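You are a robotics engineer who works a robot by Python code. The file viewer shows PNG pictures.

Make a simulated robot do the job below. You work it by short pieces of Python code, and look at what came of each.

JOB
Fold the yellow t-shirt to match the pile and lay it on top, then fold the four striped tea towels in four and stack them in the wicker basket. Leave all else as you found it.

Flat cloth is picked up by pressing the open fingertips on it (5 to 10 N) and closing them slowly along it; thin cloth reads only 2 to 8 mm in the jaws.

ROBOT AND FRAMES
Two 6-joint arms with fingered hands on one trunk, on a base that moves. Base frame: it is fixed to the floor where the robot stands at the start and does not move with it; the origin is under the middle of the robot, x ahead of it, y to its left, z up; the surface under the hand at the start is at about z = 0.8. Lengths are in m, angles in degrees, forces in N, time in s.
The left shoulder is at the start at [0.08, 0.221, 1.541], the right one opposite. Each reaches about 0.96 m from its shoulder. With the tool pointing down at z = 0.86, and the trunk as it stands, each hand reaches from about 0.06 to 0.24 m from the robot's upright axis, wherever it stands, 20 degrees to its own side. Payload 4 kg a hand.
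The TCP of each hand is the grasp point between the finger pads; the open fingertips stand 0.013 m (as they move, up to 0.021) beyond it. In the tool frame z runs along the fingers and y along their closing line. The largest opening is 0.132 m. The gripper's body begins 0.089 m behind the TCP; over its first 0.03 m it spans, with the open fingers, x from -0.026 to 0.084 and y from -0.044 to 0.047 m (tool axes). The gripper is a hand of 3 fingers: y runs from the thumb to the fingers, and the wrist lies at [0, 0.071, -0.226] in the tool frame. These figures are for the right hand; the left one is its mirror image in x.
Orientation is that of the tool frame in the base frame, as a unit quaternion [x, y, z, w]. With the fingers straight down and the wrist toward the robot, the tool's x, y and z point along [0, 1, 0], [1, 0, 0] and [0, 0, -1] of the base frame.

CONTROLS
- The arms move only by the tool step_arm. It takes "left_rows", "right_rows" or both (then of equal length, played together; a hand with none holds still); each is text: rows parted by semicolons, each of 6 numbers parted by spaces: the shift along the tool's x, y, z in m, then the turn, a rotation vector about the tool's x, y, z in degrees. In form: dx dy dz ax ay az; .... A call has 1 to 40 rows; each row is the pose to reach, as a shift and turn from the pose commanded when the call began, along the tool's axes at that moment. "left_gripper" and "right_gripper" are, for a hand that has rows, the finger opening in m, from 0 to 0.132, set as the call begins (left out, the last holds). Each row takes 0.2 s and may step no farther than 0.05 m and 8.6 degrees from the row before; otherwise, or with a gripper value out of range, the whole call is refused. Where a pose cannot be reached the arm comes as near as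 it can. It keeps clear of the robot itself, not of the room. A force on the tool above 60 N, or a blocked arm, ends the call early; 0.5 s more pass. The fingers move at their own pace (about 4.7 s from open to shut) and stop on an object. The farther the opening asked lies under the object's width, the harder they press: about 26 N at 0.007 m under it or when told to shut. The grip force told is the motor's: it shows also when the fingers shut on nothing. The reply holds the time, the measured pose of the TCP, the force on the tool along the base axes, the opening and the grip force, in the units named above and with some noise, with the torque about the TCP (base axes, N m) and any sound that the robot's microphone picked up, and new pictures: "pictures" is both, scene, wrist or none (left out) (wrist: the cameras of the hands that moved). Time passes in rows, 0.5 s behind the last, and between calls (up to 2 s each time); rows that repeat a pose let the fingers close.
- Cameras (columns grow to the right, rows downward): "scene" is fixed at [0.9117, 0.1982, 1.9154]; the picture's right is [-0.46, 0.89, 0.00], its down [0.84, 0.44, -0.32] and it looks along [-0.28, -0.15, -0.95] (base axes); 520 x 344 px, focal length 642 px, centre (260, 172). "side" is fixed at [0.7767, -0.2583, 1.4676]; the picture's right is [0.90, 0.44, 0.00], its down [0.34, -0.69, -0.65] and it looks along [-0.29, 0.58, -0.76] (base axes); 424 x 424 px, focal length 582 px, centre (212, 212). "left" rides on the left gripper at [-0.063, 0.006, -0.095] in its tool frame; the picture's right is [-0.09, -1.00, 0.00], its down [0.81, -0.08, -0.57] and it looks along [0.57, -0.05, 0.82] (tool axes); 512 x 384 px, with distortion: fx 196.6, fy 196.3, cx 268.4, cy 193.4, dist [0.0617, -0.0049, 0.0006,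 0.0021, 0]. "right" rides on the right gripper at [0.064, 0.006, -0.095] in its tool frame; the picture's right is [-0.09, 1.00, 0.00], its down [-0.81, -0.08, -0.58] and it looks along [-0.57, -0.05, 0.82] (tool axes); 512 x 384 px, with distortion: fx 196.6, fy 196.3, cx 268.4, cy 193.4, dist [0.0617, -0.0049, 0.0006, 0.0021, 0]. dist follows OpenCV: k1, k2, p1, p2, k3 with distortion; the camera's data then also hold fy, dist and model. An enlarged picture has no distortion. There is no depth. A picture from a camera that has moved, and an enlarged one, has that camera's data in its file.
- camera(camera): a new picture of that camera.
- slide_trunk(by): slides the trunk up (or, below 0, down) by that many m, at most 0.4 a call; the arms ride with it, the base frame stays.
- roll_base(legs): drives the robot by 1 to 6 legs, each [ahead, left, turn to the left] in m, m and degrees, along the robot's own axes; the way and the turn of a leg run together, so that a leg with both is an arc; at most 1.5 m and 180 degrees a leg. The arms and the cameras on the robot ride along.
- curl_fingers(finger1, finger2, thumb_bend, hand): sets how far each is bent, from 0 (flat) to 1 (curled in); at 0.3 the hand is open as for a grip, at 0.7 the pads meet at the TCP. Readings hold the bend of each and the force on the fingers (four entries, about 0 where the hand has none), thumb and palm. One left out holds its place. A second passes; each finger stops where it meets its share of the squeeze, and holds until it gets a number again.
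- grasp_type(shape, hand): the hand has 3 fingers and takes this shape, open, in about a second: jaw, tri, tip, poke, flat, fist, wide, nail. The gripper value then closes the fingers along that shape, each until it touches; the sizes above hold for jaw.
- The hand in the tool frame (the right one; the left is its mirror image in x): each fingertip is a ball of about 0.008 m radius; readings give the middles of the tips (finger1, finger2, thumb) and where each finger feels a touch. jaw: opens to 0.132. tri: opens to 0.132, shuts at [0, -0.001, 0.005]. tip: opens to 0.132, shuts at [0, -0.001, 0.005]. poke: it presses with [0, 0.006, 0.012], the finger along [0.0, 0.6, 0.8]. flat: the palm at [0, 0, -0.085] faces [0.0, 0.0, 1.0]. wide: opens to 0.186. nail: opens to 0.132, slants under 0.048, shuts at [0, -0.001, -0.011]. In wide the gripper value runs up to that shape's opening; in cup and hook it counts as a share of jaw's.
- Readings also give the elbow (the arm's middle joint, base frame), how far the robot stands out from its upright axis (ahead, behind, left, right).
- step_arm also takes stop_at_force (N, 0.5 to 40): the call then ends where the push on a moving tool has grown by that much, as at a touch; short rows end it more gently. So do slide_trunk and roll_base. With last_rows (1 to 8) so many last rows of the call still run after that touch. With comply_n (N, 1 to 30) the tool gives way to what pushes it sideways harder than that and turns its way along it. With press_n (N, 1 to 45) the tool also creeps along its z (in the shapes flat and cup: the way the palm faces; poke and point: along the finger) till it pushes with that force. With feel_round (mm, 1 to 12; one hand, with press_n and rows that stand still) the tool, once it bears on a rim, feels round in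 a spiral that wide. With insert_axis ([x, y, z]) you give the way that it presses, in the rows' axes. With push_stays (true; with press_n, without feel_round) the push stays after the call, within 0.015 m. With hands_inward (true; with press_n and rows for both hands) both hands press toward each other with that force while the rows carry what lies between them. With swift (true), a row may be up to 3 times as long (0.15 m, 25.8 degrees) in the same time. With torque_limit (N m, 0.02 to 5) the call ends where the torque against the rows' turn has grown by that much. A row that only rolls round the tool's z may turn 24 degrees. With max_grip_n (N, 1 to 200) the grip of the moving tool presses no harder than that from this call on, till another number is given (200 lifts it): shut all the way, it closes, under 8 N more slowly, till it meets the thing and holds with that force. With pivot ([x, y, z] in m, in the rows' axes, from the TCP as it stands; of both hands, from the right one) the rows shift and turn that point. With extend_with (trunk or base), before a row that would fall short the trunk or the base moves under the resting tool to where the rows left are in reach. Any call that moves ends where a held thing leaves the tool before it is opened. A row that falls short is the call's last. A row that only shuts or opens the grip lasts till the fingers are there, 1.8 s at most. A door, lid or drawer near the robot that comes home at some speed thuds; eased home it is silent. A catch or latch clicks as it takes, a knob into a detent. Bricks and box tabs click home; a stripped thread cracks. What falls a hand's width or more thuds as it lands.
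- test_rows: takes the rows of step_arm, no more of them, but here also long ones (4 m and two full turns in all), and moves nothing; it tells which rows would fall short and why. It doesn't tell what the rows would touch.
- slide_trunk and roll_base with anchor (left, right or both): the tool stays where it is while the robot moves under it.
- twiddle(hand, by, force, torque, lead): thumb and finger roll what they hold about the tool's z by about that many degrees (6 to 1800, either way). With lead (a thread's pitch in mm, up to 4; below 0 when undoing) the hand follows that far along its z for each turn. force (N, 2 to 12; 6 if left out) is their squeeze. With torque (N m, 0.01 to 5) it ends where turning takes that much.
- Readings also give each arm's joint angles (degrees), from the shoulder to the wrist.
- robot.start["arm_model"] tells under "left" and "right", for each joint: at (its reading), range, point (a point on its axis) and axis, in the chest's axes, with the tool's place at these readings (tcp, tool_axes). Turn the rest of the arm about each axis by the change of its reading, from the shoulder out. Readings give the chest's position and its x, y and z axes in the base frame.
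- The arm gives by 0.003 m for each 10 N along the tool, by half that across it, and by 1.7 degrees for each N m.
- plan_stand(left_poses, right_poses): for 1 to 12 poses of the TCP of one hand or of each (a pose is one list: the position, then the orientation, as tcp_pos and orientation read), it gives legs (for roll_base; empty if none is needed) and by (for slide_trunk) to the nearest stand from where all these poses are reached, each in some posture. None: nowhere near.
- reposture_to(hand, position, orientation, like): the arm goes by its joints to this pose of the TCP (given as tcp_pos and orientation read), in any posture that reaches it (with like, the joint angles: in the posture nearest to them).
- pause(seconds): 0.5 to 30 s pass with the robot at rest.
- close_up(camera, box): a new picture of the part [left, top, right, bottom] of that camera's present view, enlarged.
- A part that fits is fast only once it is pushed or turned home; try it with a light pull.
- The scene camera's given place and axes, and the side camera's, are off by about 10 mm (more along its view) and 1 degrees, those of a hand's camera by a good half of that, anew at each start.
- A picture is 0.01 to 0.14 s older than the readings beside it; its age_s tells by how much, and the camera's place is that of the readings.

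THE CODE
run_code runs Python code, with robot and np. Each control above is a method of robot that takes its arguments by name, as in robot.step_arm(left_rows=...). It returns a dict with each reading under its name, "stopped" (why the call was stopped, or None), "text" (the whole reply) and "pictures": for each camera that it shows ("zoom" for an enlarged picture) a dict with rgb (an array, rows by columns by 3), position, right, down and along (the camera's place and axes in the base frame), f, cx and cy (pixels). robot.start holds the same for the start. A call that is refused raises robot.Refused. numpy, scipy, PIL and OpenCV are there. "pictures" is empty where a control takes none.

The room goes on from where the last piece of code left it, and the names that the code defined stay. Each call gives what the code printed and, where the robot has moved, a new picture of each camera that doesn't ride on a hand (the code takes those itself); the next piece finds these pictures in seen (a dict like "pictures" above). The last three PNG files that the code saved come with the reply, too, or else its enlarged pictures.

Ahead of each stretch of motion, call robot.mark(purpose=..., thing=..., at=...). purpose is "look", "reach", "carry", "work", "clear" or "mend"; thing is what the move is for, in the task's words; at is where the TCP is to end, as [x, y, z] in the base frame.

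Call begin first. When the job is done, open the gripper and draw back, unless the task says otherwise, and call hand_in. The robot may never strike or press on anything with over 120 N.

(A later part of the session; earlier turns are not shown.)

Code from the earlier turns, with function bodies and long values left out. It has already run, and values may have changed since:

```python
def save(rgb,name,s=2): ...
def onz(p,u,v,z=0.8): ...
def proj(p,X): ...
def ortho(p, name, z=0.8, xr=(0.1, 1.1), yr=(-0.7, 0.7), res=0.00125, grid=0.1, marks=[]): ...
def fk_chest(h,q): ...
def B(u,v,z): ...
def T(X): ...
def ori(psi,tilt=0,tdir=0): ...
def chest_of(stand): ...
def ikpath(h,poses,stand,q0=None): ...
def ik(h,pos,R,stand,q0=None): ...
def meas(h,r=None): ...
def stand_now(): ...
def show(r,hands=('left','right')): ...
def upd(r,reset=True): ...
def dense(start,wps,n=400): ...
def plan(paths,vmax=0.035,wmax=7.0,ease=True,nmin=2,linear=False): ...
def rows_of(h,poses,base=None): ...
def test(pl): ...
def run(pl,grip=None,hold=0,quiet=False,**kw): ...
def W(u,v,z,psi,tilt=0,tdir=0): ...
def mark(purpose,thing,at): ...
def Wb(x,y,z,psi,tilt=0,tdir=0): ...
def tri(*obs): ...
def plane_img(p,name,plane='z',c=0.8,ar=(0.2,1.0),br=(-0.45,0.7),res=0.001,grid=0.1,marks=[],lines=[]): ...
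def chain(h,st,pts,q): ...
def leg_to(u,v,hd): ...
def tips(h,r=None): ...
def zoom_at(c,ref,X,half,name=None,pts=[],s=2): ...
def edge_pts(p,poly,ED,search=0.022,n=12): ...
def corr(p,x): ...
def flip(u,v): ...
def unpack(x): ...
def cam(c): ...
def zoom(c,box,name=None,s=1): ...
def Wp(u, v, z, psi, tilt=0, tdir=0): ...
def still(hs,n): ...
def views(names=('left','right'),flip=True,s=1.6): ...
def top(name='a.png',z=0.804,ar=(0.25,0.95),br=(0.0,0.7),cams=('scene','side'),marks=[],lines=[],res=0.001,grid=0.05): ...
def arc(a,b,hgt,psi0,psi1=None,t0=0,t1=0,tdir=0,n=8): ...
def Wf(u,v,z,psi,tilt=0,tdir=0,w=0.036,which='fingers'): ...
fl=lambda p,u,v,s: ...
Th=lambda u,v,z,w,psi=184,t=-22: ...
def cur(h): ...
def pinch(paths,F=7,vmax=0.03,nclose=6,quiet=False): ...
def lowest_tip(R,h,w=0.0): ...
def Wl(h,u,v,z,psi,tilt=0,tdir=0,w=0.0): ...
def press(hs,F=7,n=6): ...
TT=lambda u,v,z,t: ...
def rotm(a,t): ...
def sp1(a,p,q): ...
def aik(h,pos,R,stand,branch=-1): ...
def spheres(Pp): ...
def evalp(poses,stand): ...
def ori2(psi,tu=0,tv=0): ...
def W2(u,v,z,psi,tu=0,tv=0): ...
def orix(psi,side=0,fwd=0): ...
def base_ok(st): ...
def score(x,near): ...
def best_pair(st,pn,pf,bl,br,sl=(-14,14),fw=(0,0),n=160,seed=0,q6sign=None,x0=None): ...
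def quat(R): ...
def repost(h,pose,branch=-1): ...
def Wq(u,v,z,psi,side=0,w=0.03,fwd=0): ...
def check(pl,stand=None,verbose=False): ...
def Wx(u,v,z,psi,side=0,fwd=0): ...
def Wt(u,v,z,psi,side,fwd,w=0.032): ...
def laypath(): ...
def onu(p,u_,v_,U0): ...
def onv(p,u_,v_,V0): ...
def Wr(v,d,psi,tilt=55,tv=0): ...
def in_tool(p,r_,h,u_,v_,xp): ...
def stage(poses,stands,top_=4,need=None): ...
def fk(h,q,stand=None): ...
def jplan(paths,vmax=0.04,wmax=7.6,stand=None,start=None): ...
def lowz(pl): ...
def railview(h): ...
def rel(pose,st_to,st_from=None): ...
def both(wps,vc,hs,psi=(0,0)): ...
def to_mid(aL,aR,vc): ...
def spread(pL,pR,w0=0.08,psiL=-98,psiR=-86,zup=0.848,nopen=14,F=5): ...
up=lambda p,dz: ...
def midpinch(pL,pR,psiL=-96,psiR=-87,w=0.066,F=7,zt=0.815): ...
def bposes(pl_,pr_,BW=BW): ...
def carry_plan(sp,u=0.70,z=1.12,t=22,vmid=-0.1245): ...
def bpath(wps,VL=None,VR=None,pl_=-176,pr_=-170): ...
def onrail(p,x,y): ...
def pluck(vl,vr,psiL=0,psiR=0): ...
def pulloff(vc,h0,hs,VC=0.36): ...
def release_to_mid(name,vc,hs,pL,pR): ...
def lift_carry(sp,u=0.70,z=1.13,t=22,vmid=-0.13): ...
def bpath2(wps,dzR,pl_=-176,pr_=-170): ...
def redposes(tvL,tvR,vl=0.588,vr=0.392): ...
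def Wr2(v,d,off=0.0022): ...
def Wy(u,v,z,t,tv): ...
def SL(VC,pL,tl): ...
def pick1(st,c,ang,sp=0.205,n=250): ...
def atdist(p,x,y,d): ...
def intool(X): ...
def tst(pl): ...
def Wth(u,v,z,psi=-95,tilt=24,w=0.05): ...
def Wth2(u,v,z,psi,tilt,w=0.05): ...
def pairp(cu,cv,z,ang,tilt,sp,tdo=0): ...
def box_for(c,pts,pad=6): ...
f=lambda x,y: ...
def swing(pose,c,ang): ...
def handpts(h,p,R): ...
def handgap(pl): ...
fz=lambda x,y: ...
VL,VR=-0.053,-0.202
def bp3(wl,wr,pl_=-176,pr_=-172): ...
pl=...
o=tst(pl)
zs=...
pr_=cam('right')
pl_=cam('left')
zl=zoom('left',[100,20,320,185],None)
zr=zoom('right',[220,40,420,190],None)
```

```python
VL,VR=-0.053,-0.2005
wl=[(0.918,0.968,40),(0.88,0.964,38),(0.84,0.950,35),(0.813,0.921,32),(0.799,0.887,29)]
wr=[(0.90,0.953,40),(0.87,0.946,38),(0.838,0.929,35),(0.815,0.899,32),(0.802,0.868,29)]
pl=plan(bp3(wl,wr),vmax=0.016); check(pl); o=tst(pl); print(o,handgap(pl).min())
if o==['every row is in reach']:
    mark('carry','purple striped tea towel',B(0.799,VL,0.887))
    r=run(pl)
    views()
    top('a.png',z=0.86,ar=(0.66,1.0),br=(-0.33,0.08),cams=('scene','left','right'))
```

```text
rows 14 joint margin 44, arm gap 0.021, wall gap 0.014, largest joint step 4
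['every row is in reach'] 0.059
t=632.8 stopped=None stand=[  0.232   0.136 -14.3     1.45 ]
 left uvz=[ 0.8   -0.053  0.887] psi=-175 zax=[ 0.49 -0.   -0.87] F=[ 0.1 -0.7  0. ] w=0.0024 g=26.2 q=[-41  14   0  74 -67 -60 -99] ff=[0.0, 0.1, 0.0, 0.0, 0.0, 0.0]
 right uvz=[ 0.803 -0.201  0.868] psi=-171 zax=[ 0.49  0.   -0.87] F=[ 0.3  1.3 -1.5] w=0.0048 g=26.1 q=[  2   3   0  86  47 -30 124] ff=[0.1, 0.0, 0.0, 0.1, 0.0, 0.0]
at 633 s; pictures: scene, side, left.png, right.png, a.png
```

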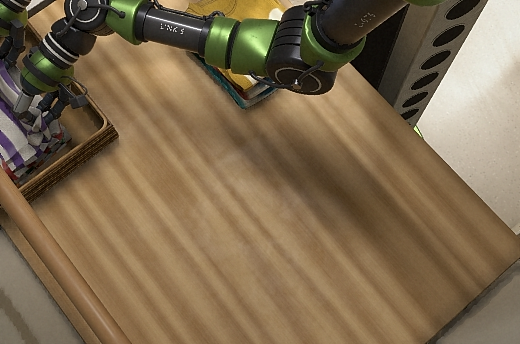

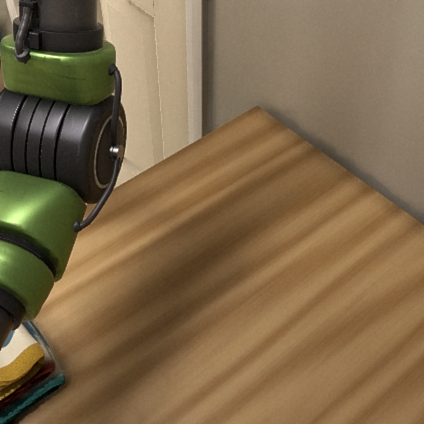

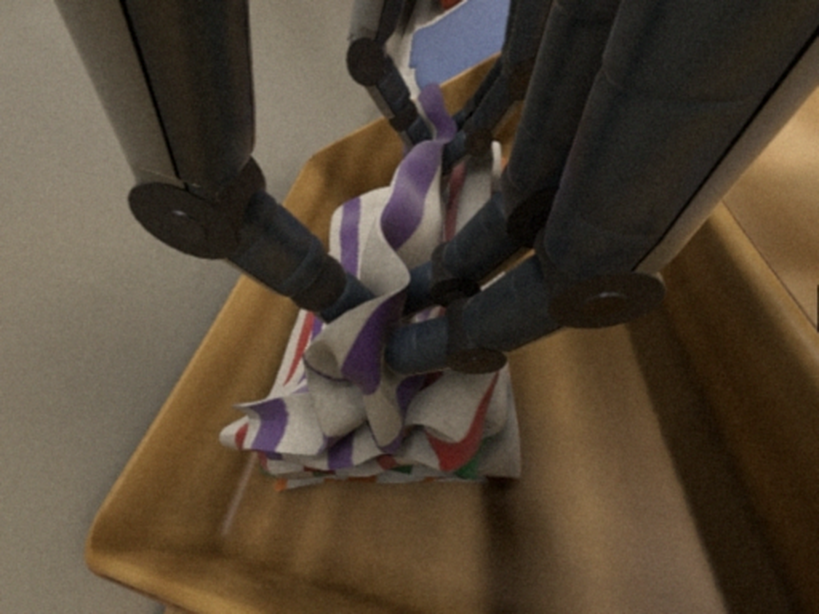

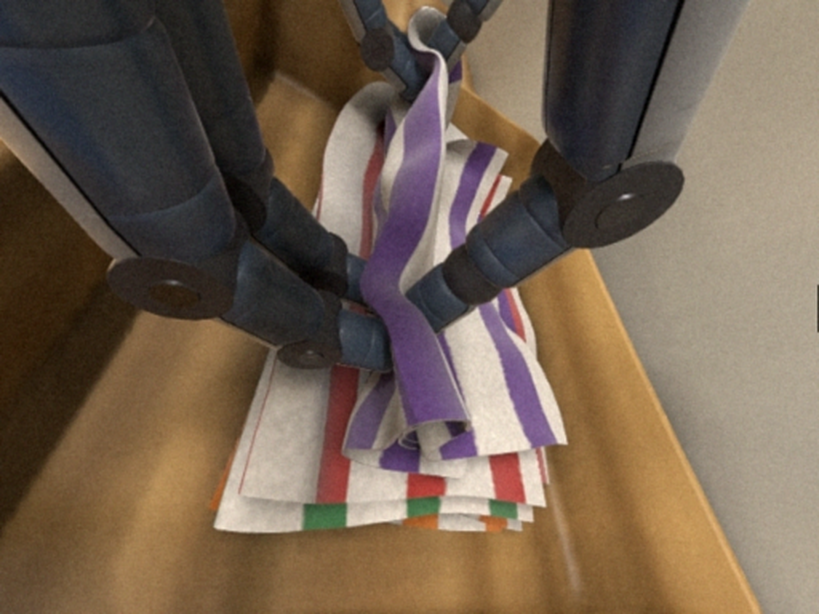

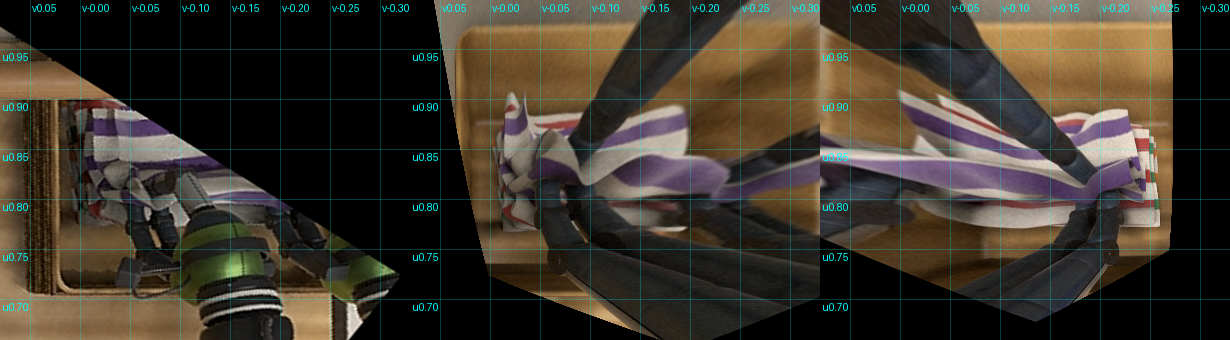

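```python
zl=zoom('left',[170,50,390,215],None); save(zl['rgb'][::-1,::-1],'z2.png',2)
zr=zoom('right',[140,30,340,180],None); save(zr['rgb'][::-1,::-1],'z3.png',2)
zs=zoom('scene',[0,90,110,200],'z1.png',2)
```

```text
at 633 s; pictures: z2.png, z3.png, z1.png
```

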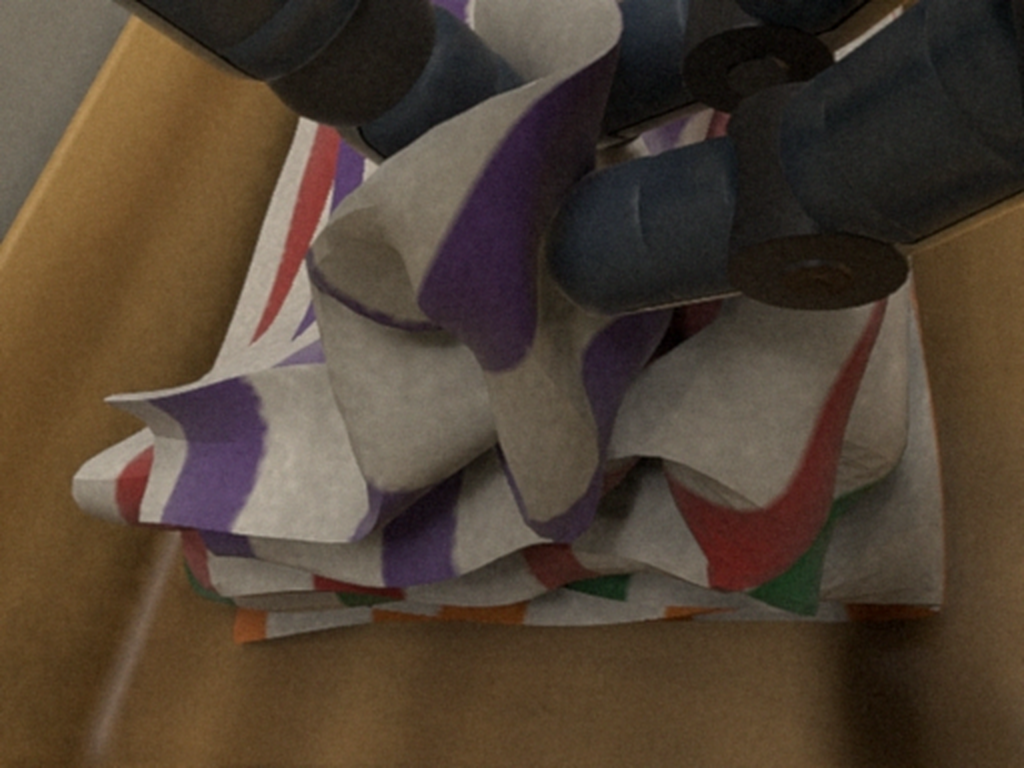

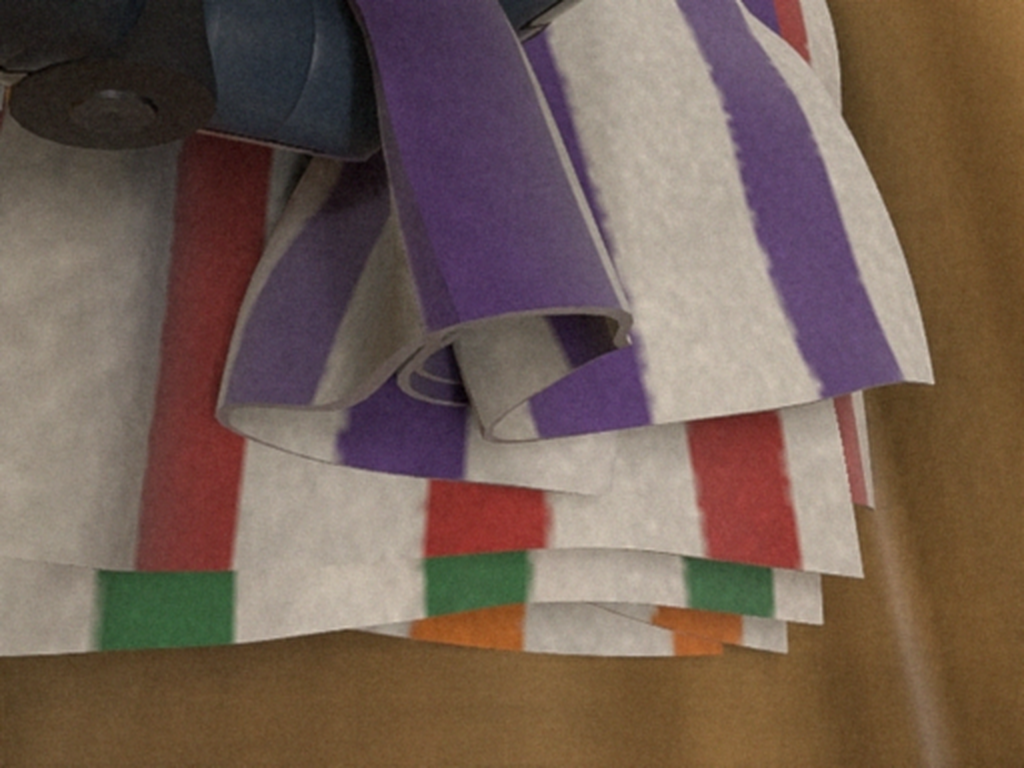

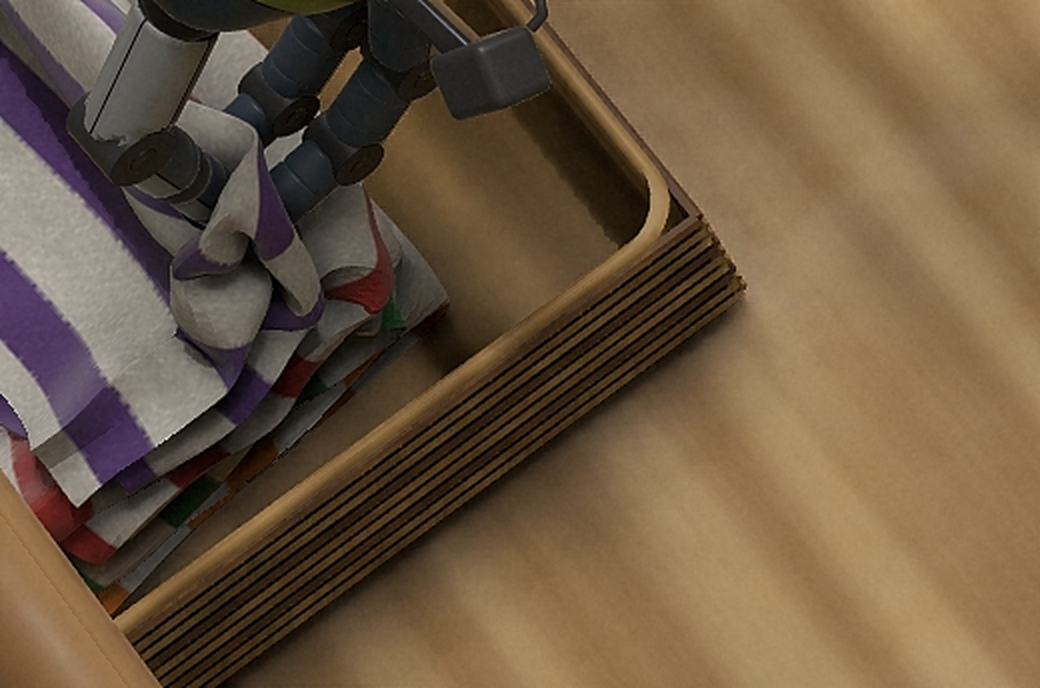

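```python
for nm,xy,z in (('far right top',(932,382),0.85),('contact bend bottom',(220,415),0.845),('contact bend top',(487,432),0.85),('red far',(862,577),0.84)):
    print(nm,np.round(T(onz(zr,*fz(*xy),z)),3))
pr_=cam('right')
print('far-left lip',tri((zl,*fz(107,400)),(pr_,*f(507,153))))
print('far-left low',tri((zl,*fz(140,521)),(zs,82/2,506/2)))
print('bend top left',tri((zl,*fz(362,540)),(zs,230/2,388/2)))
print('bend bottom left',tri((zl,*fz(545,540)),(zs,315/2,326/2)))
print('crest left',tri((zl,*fz(617,50)),(zs,258/2,135/2)))
print('red hump',tri((zl,*fz(735,588)),(zs,378/2,312/2)))
print([np.round(T(t),3) for t in tips('left')],[np.round(T(t),3) for t in tips('right')])
```

```text
far right top [ 0.905 -0.223  0.85 ]
contact bend bottom [ 0.804 -0.24   0.845]
contact bend top [ 0.831 -0.239  0.85 ]
red far [ 0.896 -0.246  0.84 ]
far-left lip (array([ 0.892, -0.03 ,  0.87 ]), [0.0004, 0.0004])
far-left low (array([ 0.891, -0.014,  0.856]), [0.001, 0.001])
bend top left (array([ 0.839, -0.014,  0.863]), [0.0003, 0.0003])
bend bottom left (array([ 0.81 , -0.014,  0.864]), [0.001, 0.001])
crest left (array([ 0.789, -0.052,  0.901]), [0.0004, 0.0004])
red hump (array([ 0.794, -0.015,  0.847]), [0.0005, 0.0005])
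[array([ 0.798, -0.041,  0.883]), array([ 0.802, -0.065,  0.884]), array([ 0.813, -0.052,  0.89 ])] [array([ 0.805, -0.213,  0.865]), array([ 0.803, -0.189,  0.861]), array([ 0.817, -0.199,  0.874])]
at 633 s; pictures: none, as the robot has not moved
```

```python
p1=bp3([(0.780,0.886,25)],[(0.789,0.868,25)])
p2=bp3([(0.771,0.888,22)],[(0.780,0.871,22)])
p3=bp3([(0.759,0.899,18),(0.747,0.922,16),(0.715,0.99,20)],[(0.767,0.883,18),(0.754,0.908,16),(0.718,0.985,20)])
allp={h:p1[h]+p2[h]+p3[h] for h in p1}
pl=plan(allp,vmax=0.02); check(pl); o=tst(pl); print(o)
if o==['every row is in reach']:
    mark('carry','purple striped tea towel',p1['left'][0][0])
    r=run(plan(p1,vmax=0.008,nmin=3,ease=False))
    zl=zoom('left',[170,50,390,215],None); save(zl['rgb'][::-1,::-1],'z2.png',2)
    zr=zoom('right',[140,30,340,180],None); save(zr['rgb'][::-1,::-1],'z3.png',2)
```

```text
rows 11 joint margin 23, arm gap 0.020, wall gap 0.121, largest joint step 7
['every row is in reach']
t=633.9 stopped=None stand=[  0.232   0.136 -14.3     1.45 ]
 left uvz=[ 0.779 -0.053  0.886] psi=-176 zax=[ 0.42 -0.   -0.91] F=[ 0.6 -1.7  0. ] w=0.0024 g=25.7 q=[ -42   13    0   78  -61  -63 -103] ff=[0.0, 0.1, 0.1, 0.0, 0.1, 0.1]
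 right uvz=[ 0.789 -0.201  0.868] psi=-172 zax=[ 0.42 -0.   -0.91] F=[ 0.1  1.7 -1.3] w=0.0048 g=25.6 q=[  2   2   0  89  37 -33 134] ff=[0.0, 0.0, 0.0, 0.0, 0.0, 0.0]
at 634 s; pictures: scene, side, z2.png, z3.png
```

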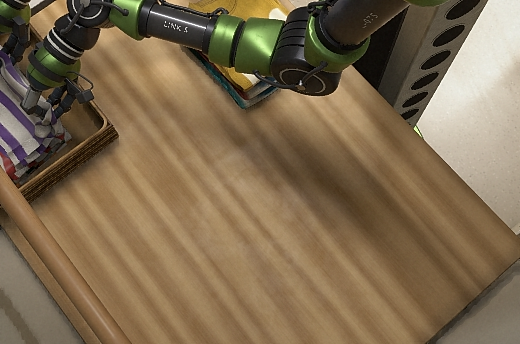

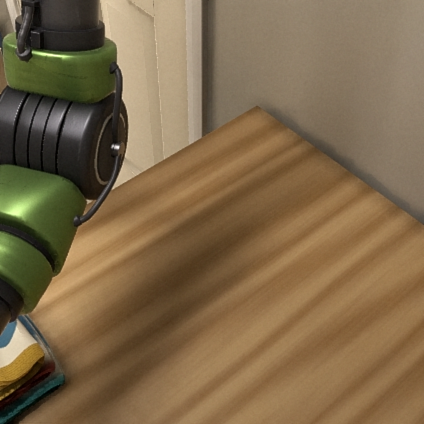

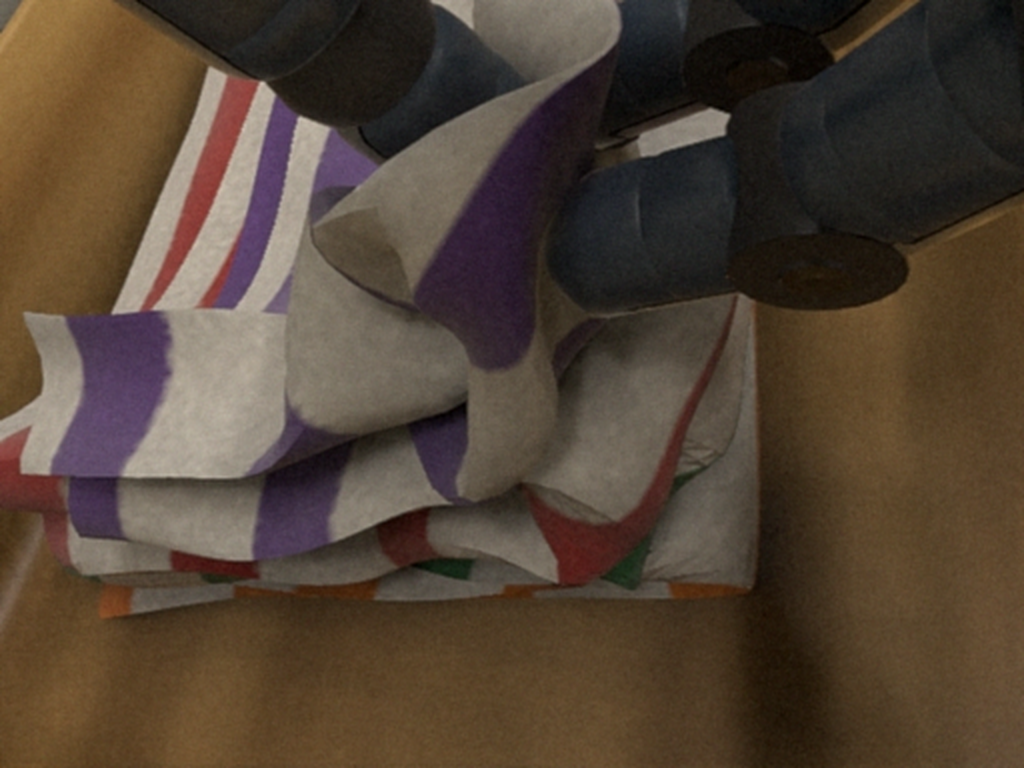

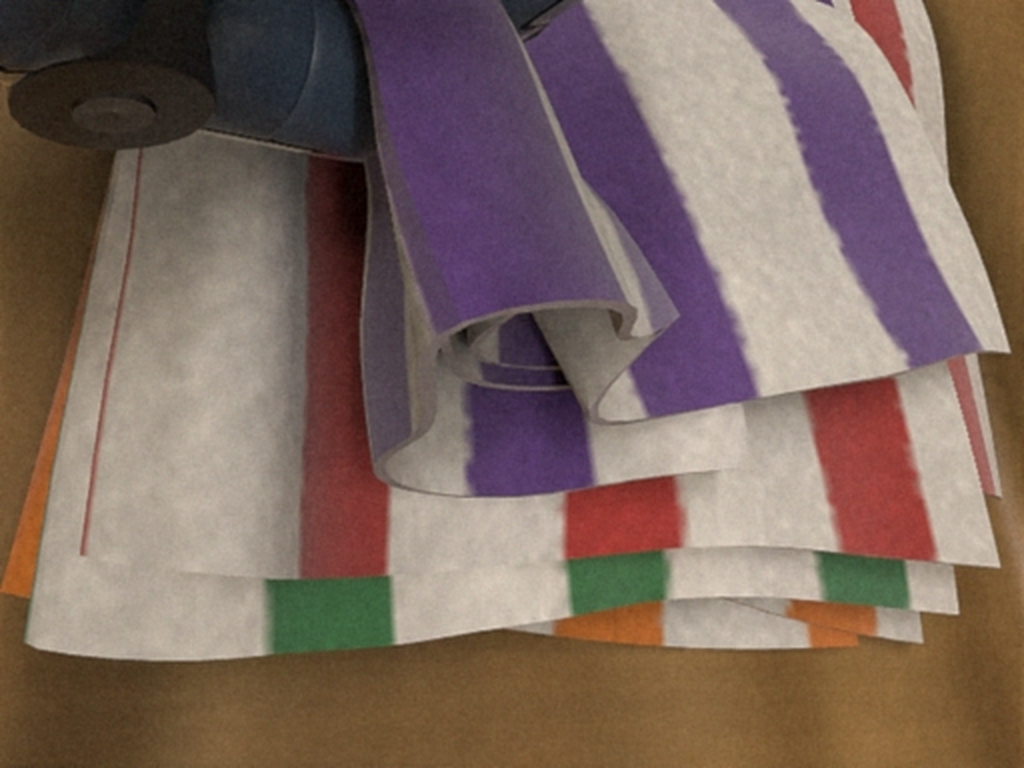

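```python
mark('clear','purple striped tea towel',p3['left'][-1][0])
r=run(plan(p2,nmin=5,ease=False),grip={'left':0.036,'right':0.036},quiet=True)
r=run(plan(p3,vmax=0.02))
views()
top('a.png',z=0.86,ar=(0.66,1.0),br=(-0.33,0.08),cams=('scene','left','right'))
```

```text
t=638.5 stopped=None stand=[  0.232   0.136 -14.3     1.45 ]
 left uvz=[ 0.715 -0.053  0.99 ] psi=-176 zax=[ 0.34 -0.   -0.94] F=[-0.6  0.6  0.3] w=0.0349 g=0.0 q=[ -47   11    0  100  -52  -81 -120] ff=[0.0, 0.0, 0.0, 0.0, 0.1, 0.1]
 right uvz=[ 0.719 -0.2    0.986] psi=-171 zax=[ 0.34 -0.01 -0.94] F=[-0.1 -1.2 -1.4] w=0.0368 g=0.0 q=[  4  -4   0 117  25 -59 150] ff=[0.1, 0.0, 0.0, 0.1, 0.0, 0.0]
at 638 s; pictures: scene, side, left.png, right.png, a.png
```

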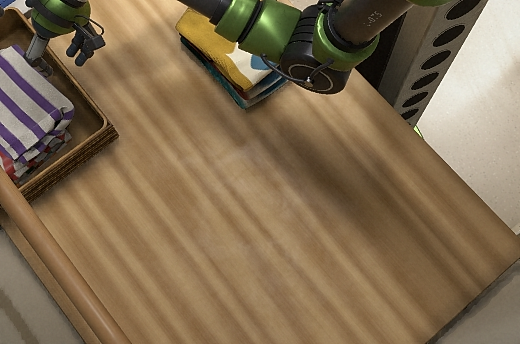

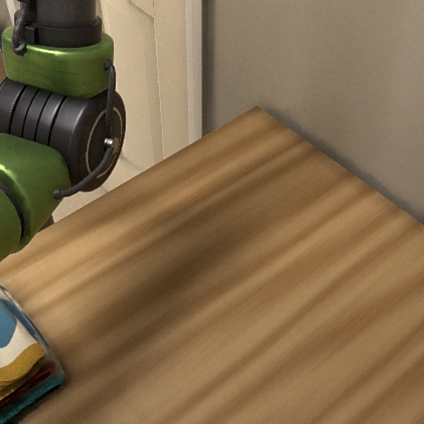

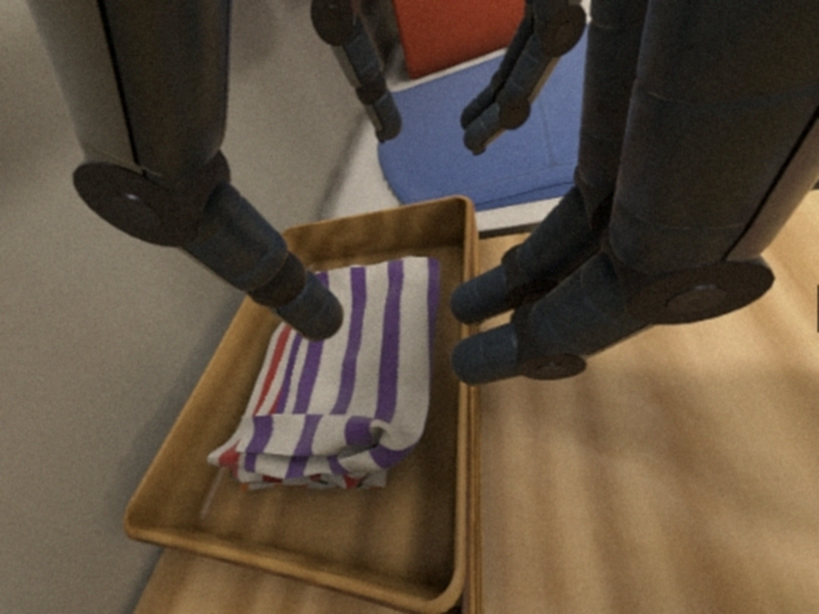

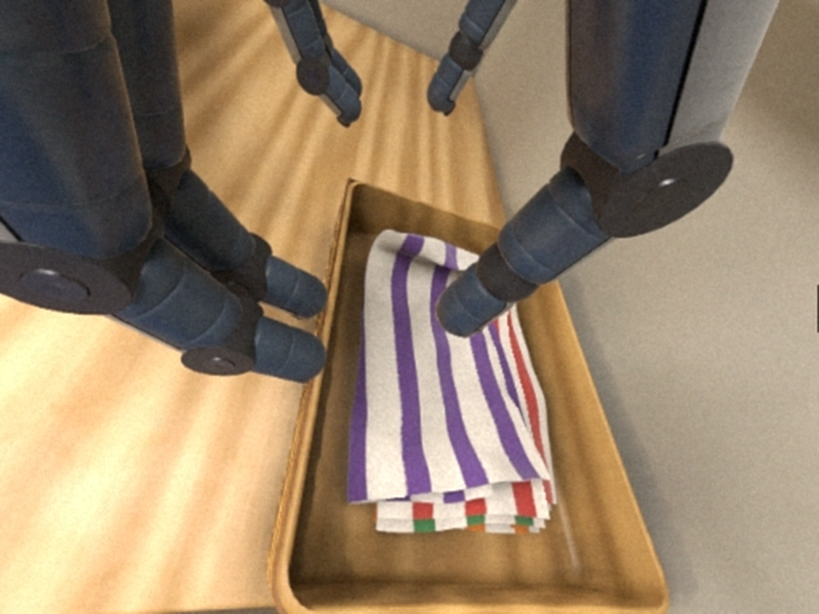

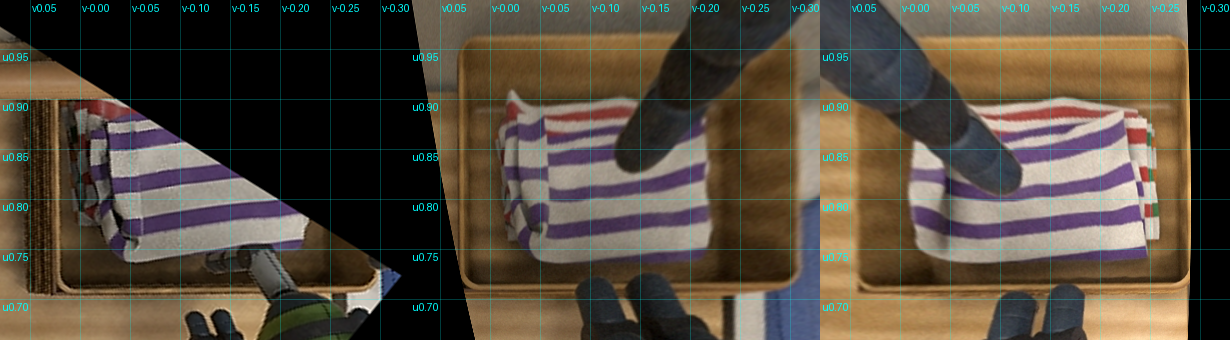

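```python
zl=zoom('left',[200,60,420,235],None); save(zl['rgb'][::-1,::-1],'z2.png',2)
zr=zoom('right',[90,35,380,255],None); save(zr['rgb'][::-1,::-1],'z3.png',2)
zs=zoom('scene',[0,30,130,200],'z1.png',2)
```

```text
at 638 s; pictures: z2.png, z3.png, z1.png
```

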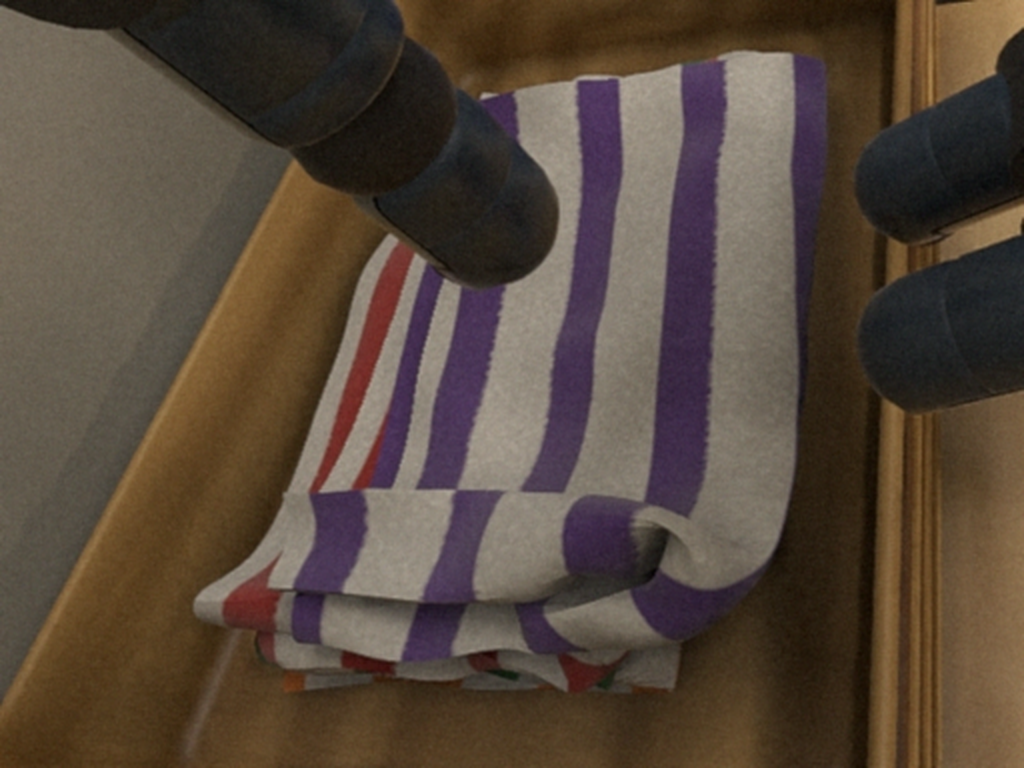

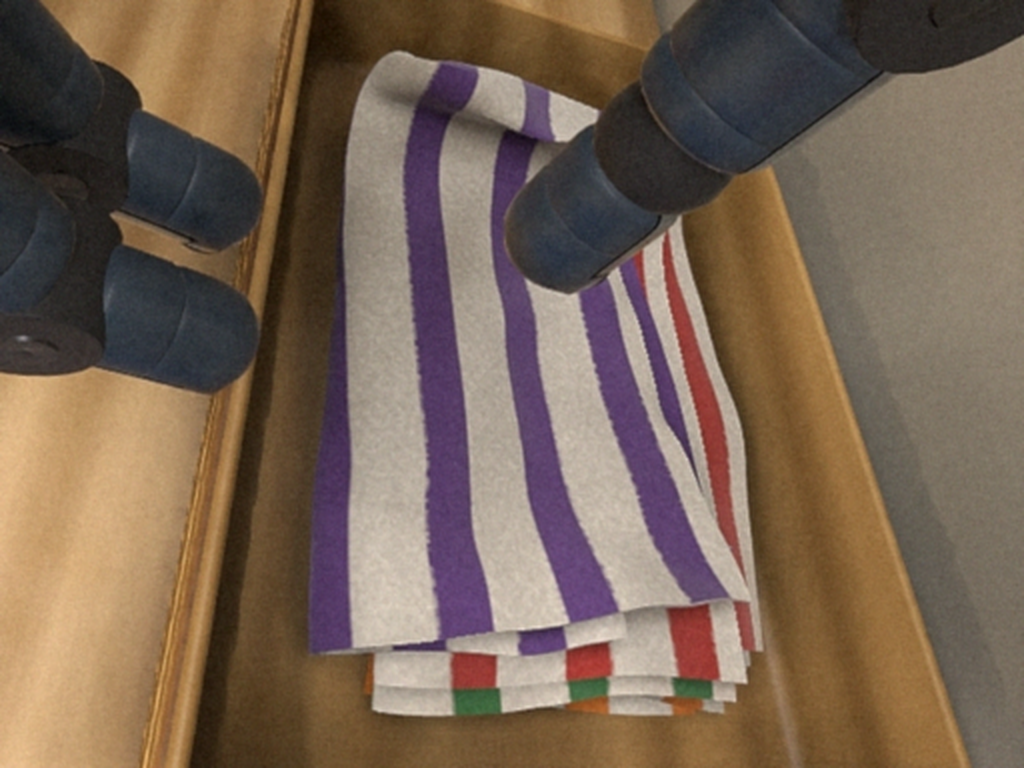

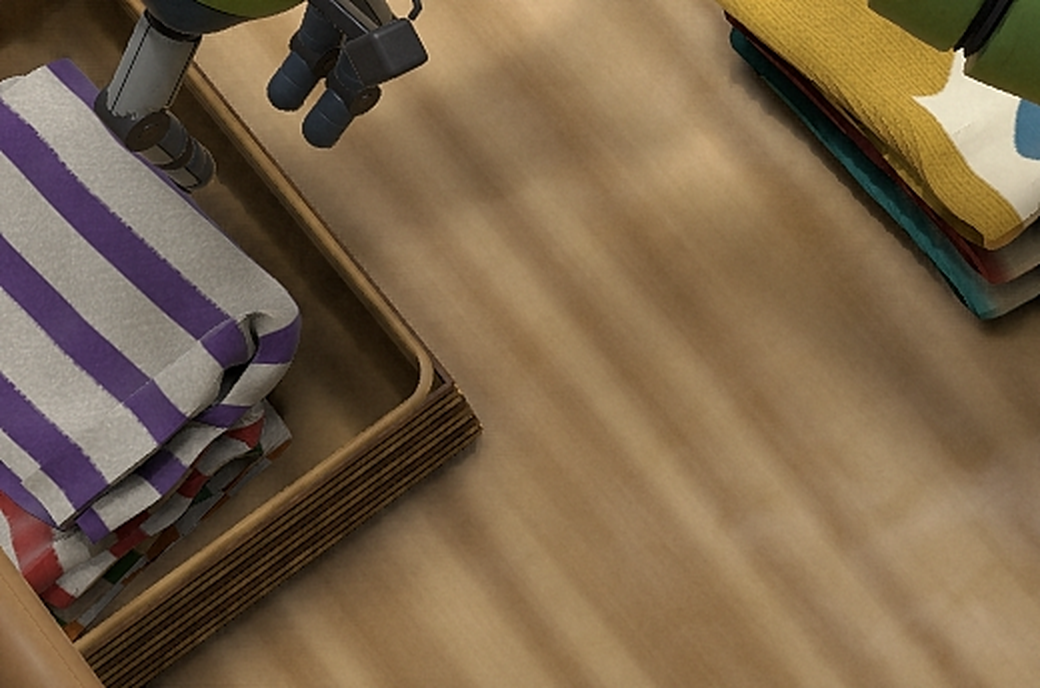

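```python
print('near-right',tri((zr,*fz(311,654)),(zs,67/2,59/2),(zl,*fz(824,58))))
print('far-right',tri((zr,*fz(748,600)),(zl,*fz(482,95))))
print('far-left',tri((zl,*fz(267,588)),(zs,57/2,528/2)))
print('far-left bottom layer',tri((zl,*fz(294,641)),(zs,92/2,543/2)))
print('near-left crest',tri((zl,*fz(690,530)),(zr,*fz(400,52))))
print('red far-left',np.round(T(onz(zl,*fz(196,606),0.851)),3))
for nm,xy,z in (('red near right',(373,672),0.838),('red far right',(745,682),0.838),('red far right under',(762,650),0.836),('green near right',(373,711),0.826),('green far right',(735,700),0.826),('orange near right',(366,694),0.815),('orange far right',(724,712),0.815)):
    print(nm,np.round(T(onz(zr,*fz(*xy),z)),3))
print('green near-left',np.round(T(onz(zl,*fz(675,688),0.82)),3),'orange far-left',np.round(T(onz(zl,*fz(284,690),0.815)),3))
```

```text
near-right (array([ 0.752, -0.245,  0.826]), [0.0005, 0.0017, 0.0014])
far-right (array([ 0.891, -0.222,  0.854]), [0.0025, 0.0025])
far-left (array([ 0.878, -0.024,  0.867]), [0.0012, 0.0012])
far-left bottom layer (array([ 0.871, -0.014,  0.857]), [0.0012, 0.0012])
near-left crest (array([ 0.751, -0.045,  0.885]), [0.0017, 0.0017])
red far-left [ 0.919 -0.021  0.851]
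red near right [ 0.768 -0.249  0.838]
red far right [ 0.901 -0.245  0.838]
red far right under [ 0.913 -0.235  0.836]
green near right [ 0.773 -0.259  0.826]
green far right [ 0.906 -0.25   0.826]
orange near right [ 0.773 -0.254  0.815]
orange far right [ 0.909 -0.253  0.815]
green near-left [ 0.775 -0.022  0.82 ] orange far-left [ 0.907 -0.005  0.815]
at 638 s; pictures: none, as the robot has not moved
```

```python
gl,gr=W(0.60,-0.015,1.10,-160,14),W(0.60,-0.205,1.10,-150,14)
pl=plan({'left':[gl],'right':[gr]},vmax=0.022); check(pl); o=tst(pl); print(o,handgap(pl).min())
if o==['every row is in reach']:
    mark('clear','striped tea towels',gl[0])
    r=run(pl,grip={'left':0.085,'right':0.085})
    views()
    top('a.png',z=0.86,ar=(0.26,1.0),br=(-0.33,0.2),cams=('scene','left','right'),res=0.0012)
```

```text
rows 10 joint margin 1, arm gap 0.021, wall gap 0.200, largest joint step 5
['every row is in reach'] 0.058
t=641.4 stopped=None stand=[  0.232   0.136 -14.3     1.45 ]
 left uvz=[ 0.6   -0.015  1.1  ] psi=-160 zax=[ 0.25  0.   -0.97] F=[-0.1 -0.7  0. ] w=0.0847 g=0.0 q=[ -58   12    0  122  -61 -113 -123] ff=[0.0, 0.0, 0.0, 0.1, 0.0, 0.0]
 right uvz=[ 0.599 -0.205  1.099] psi=-149 zax=[ 0.24  0.   -0.97] F=[ 0.  -0.9 -1.2] w=0.0843 g=0.0 q=[ 17  -3   0 141  41 -99 138] ff=[0.1, 0.0, 0.1, 0.1, 0.0, 0.0]
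at 641 s; pictures: scene, side, left.png, right.png, a.png
```

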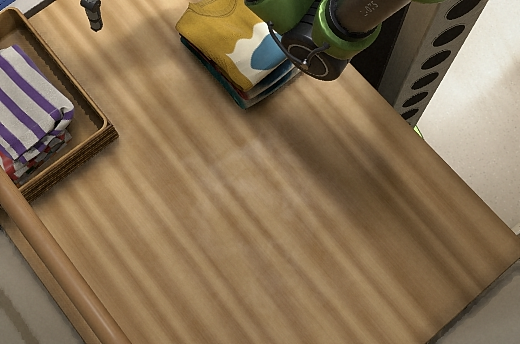

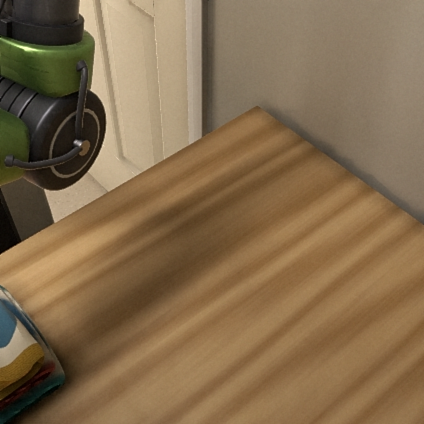

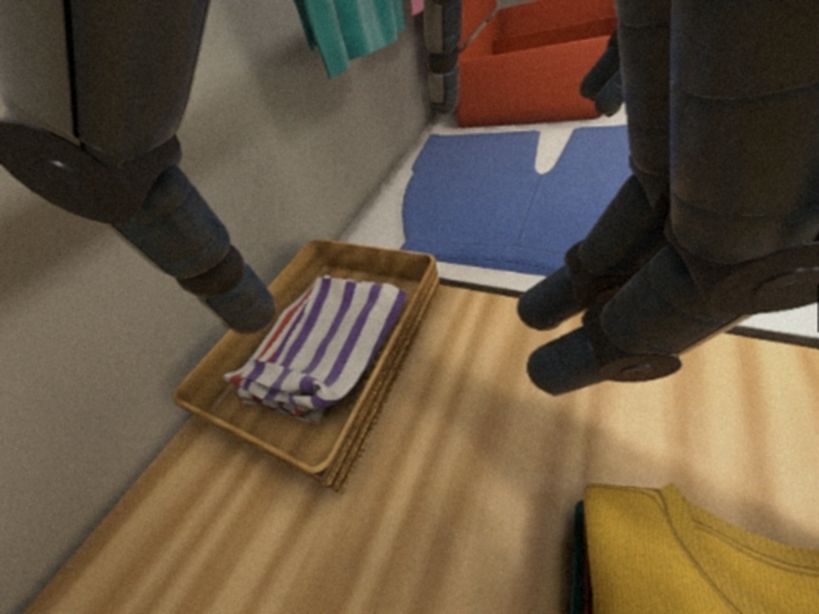

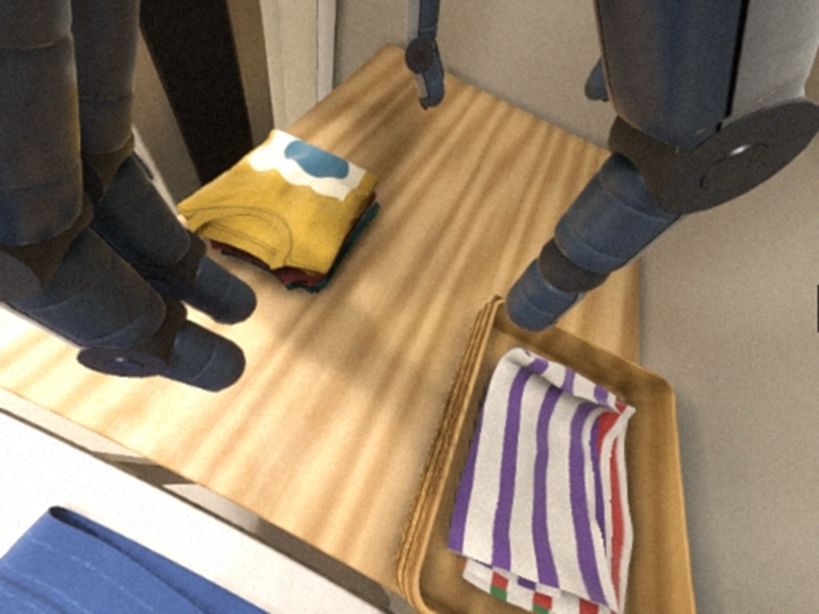

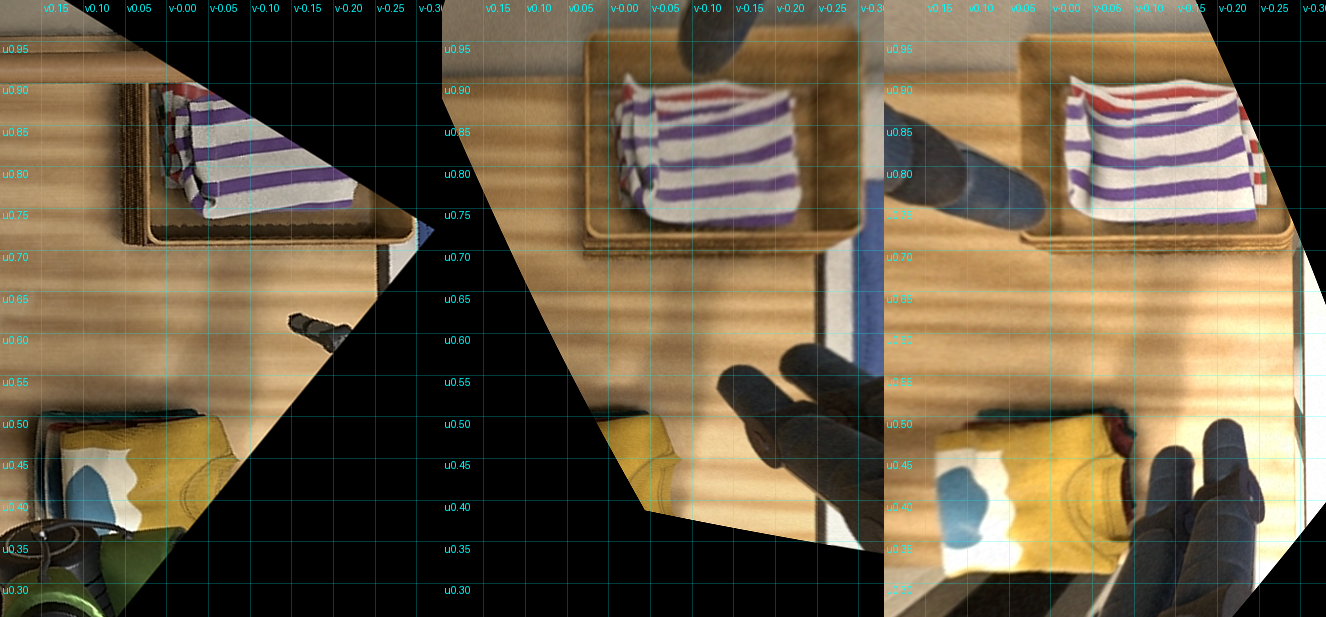

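```python
s0=robot.start['pictures']['scene']['rgb']; s1=cam('scene')['rgb']
save(np.hstack([np.asarray(s0),np.asarray(s1)]),'z1.png',1.4)
zr=zoom('right',[250,180,420,320],None); save(zr['rgb'][::-1,::-1],'z2.png',2)
zl=zoom('left',[225,70,415,240],None); save(zl['rgb'][::-1,::-1],'z3.png',2)
```

```text
at 641 s; pictures: z1.png, z2.png, z3.png
```

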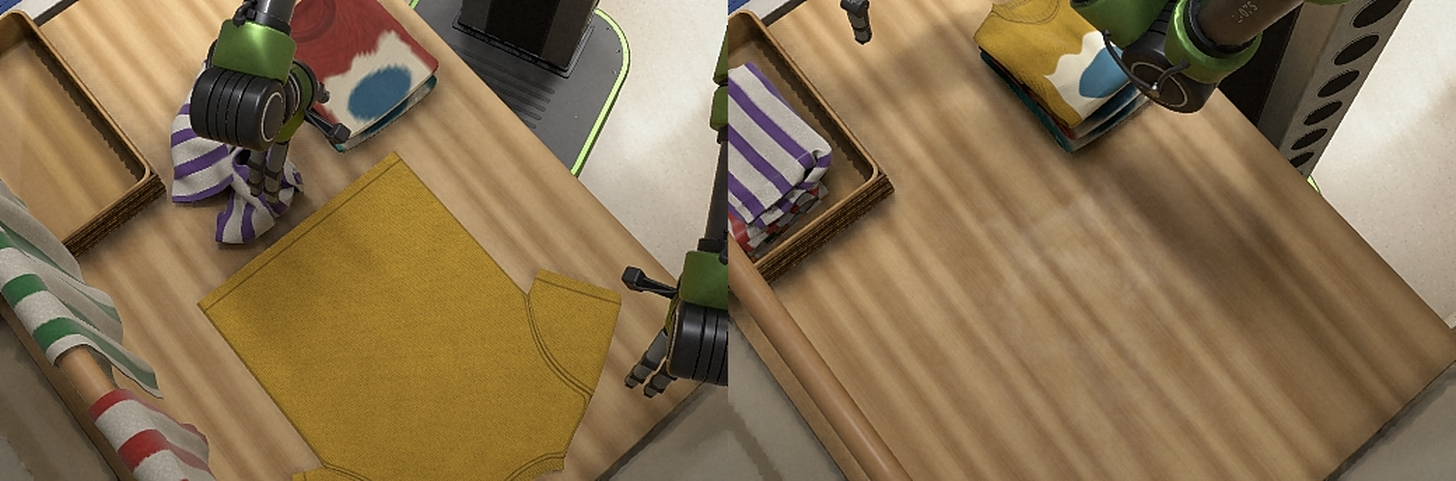

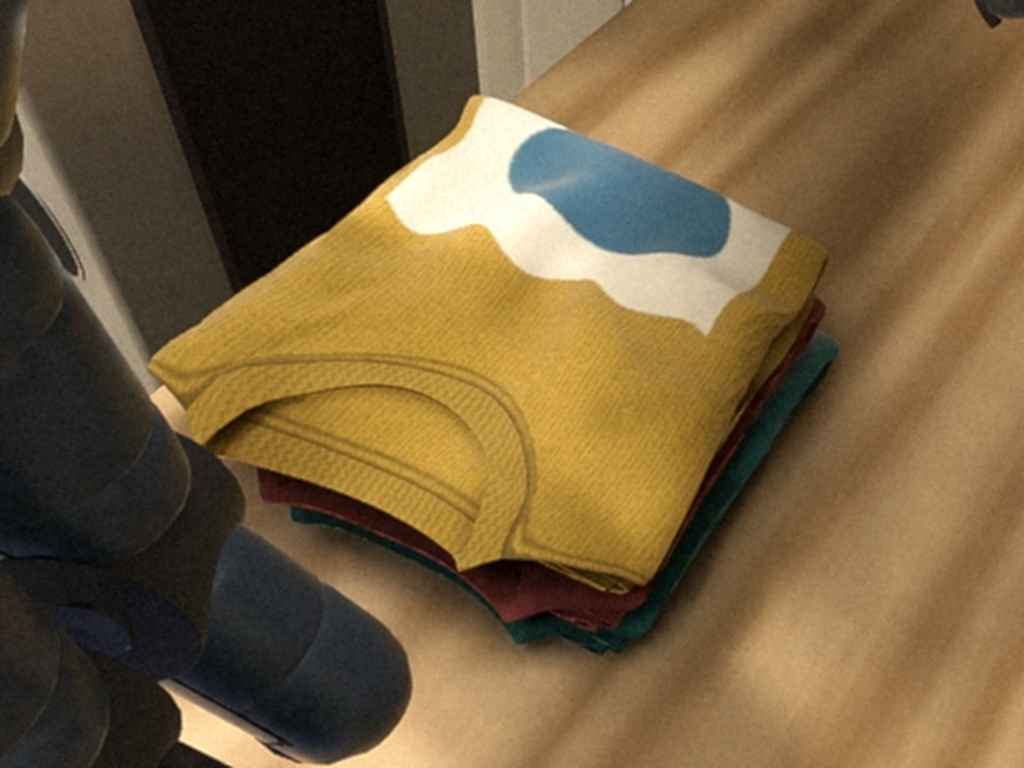

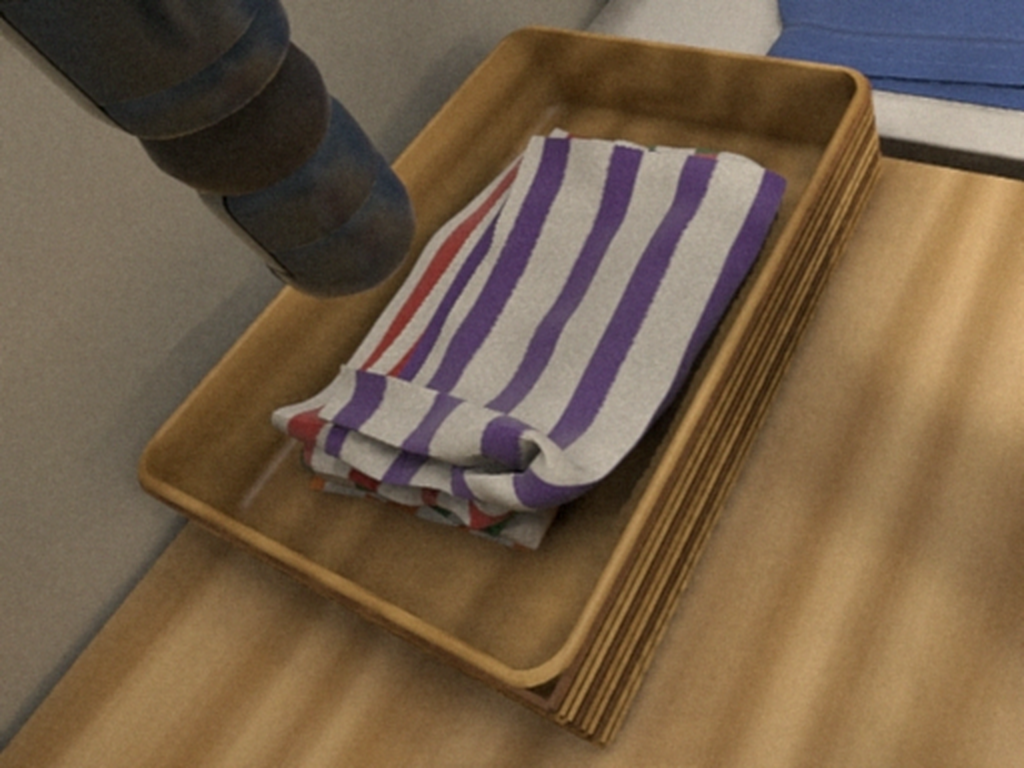

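Request:
hand_in()

```text
Handed in.
```

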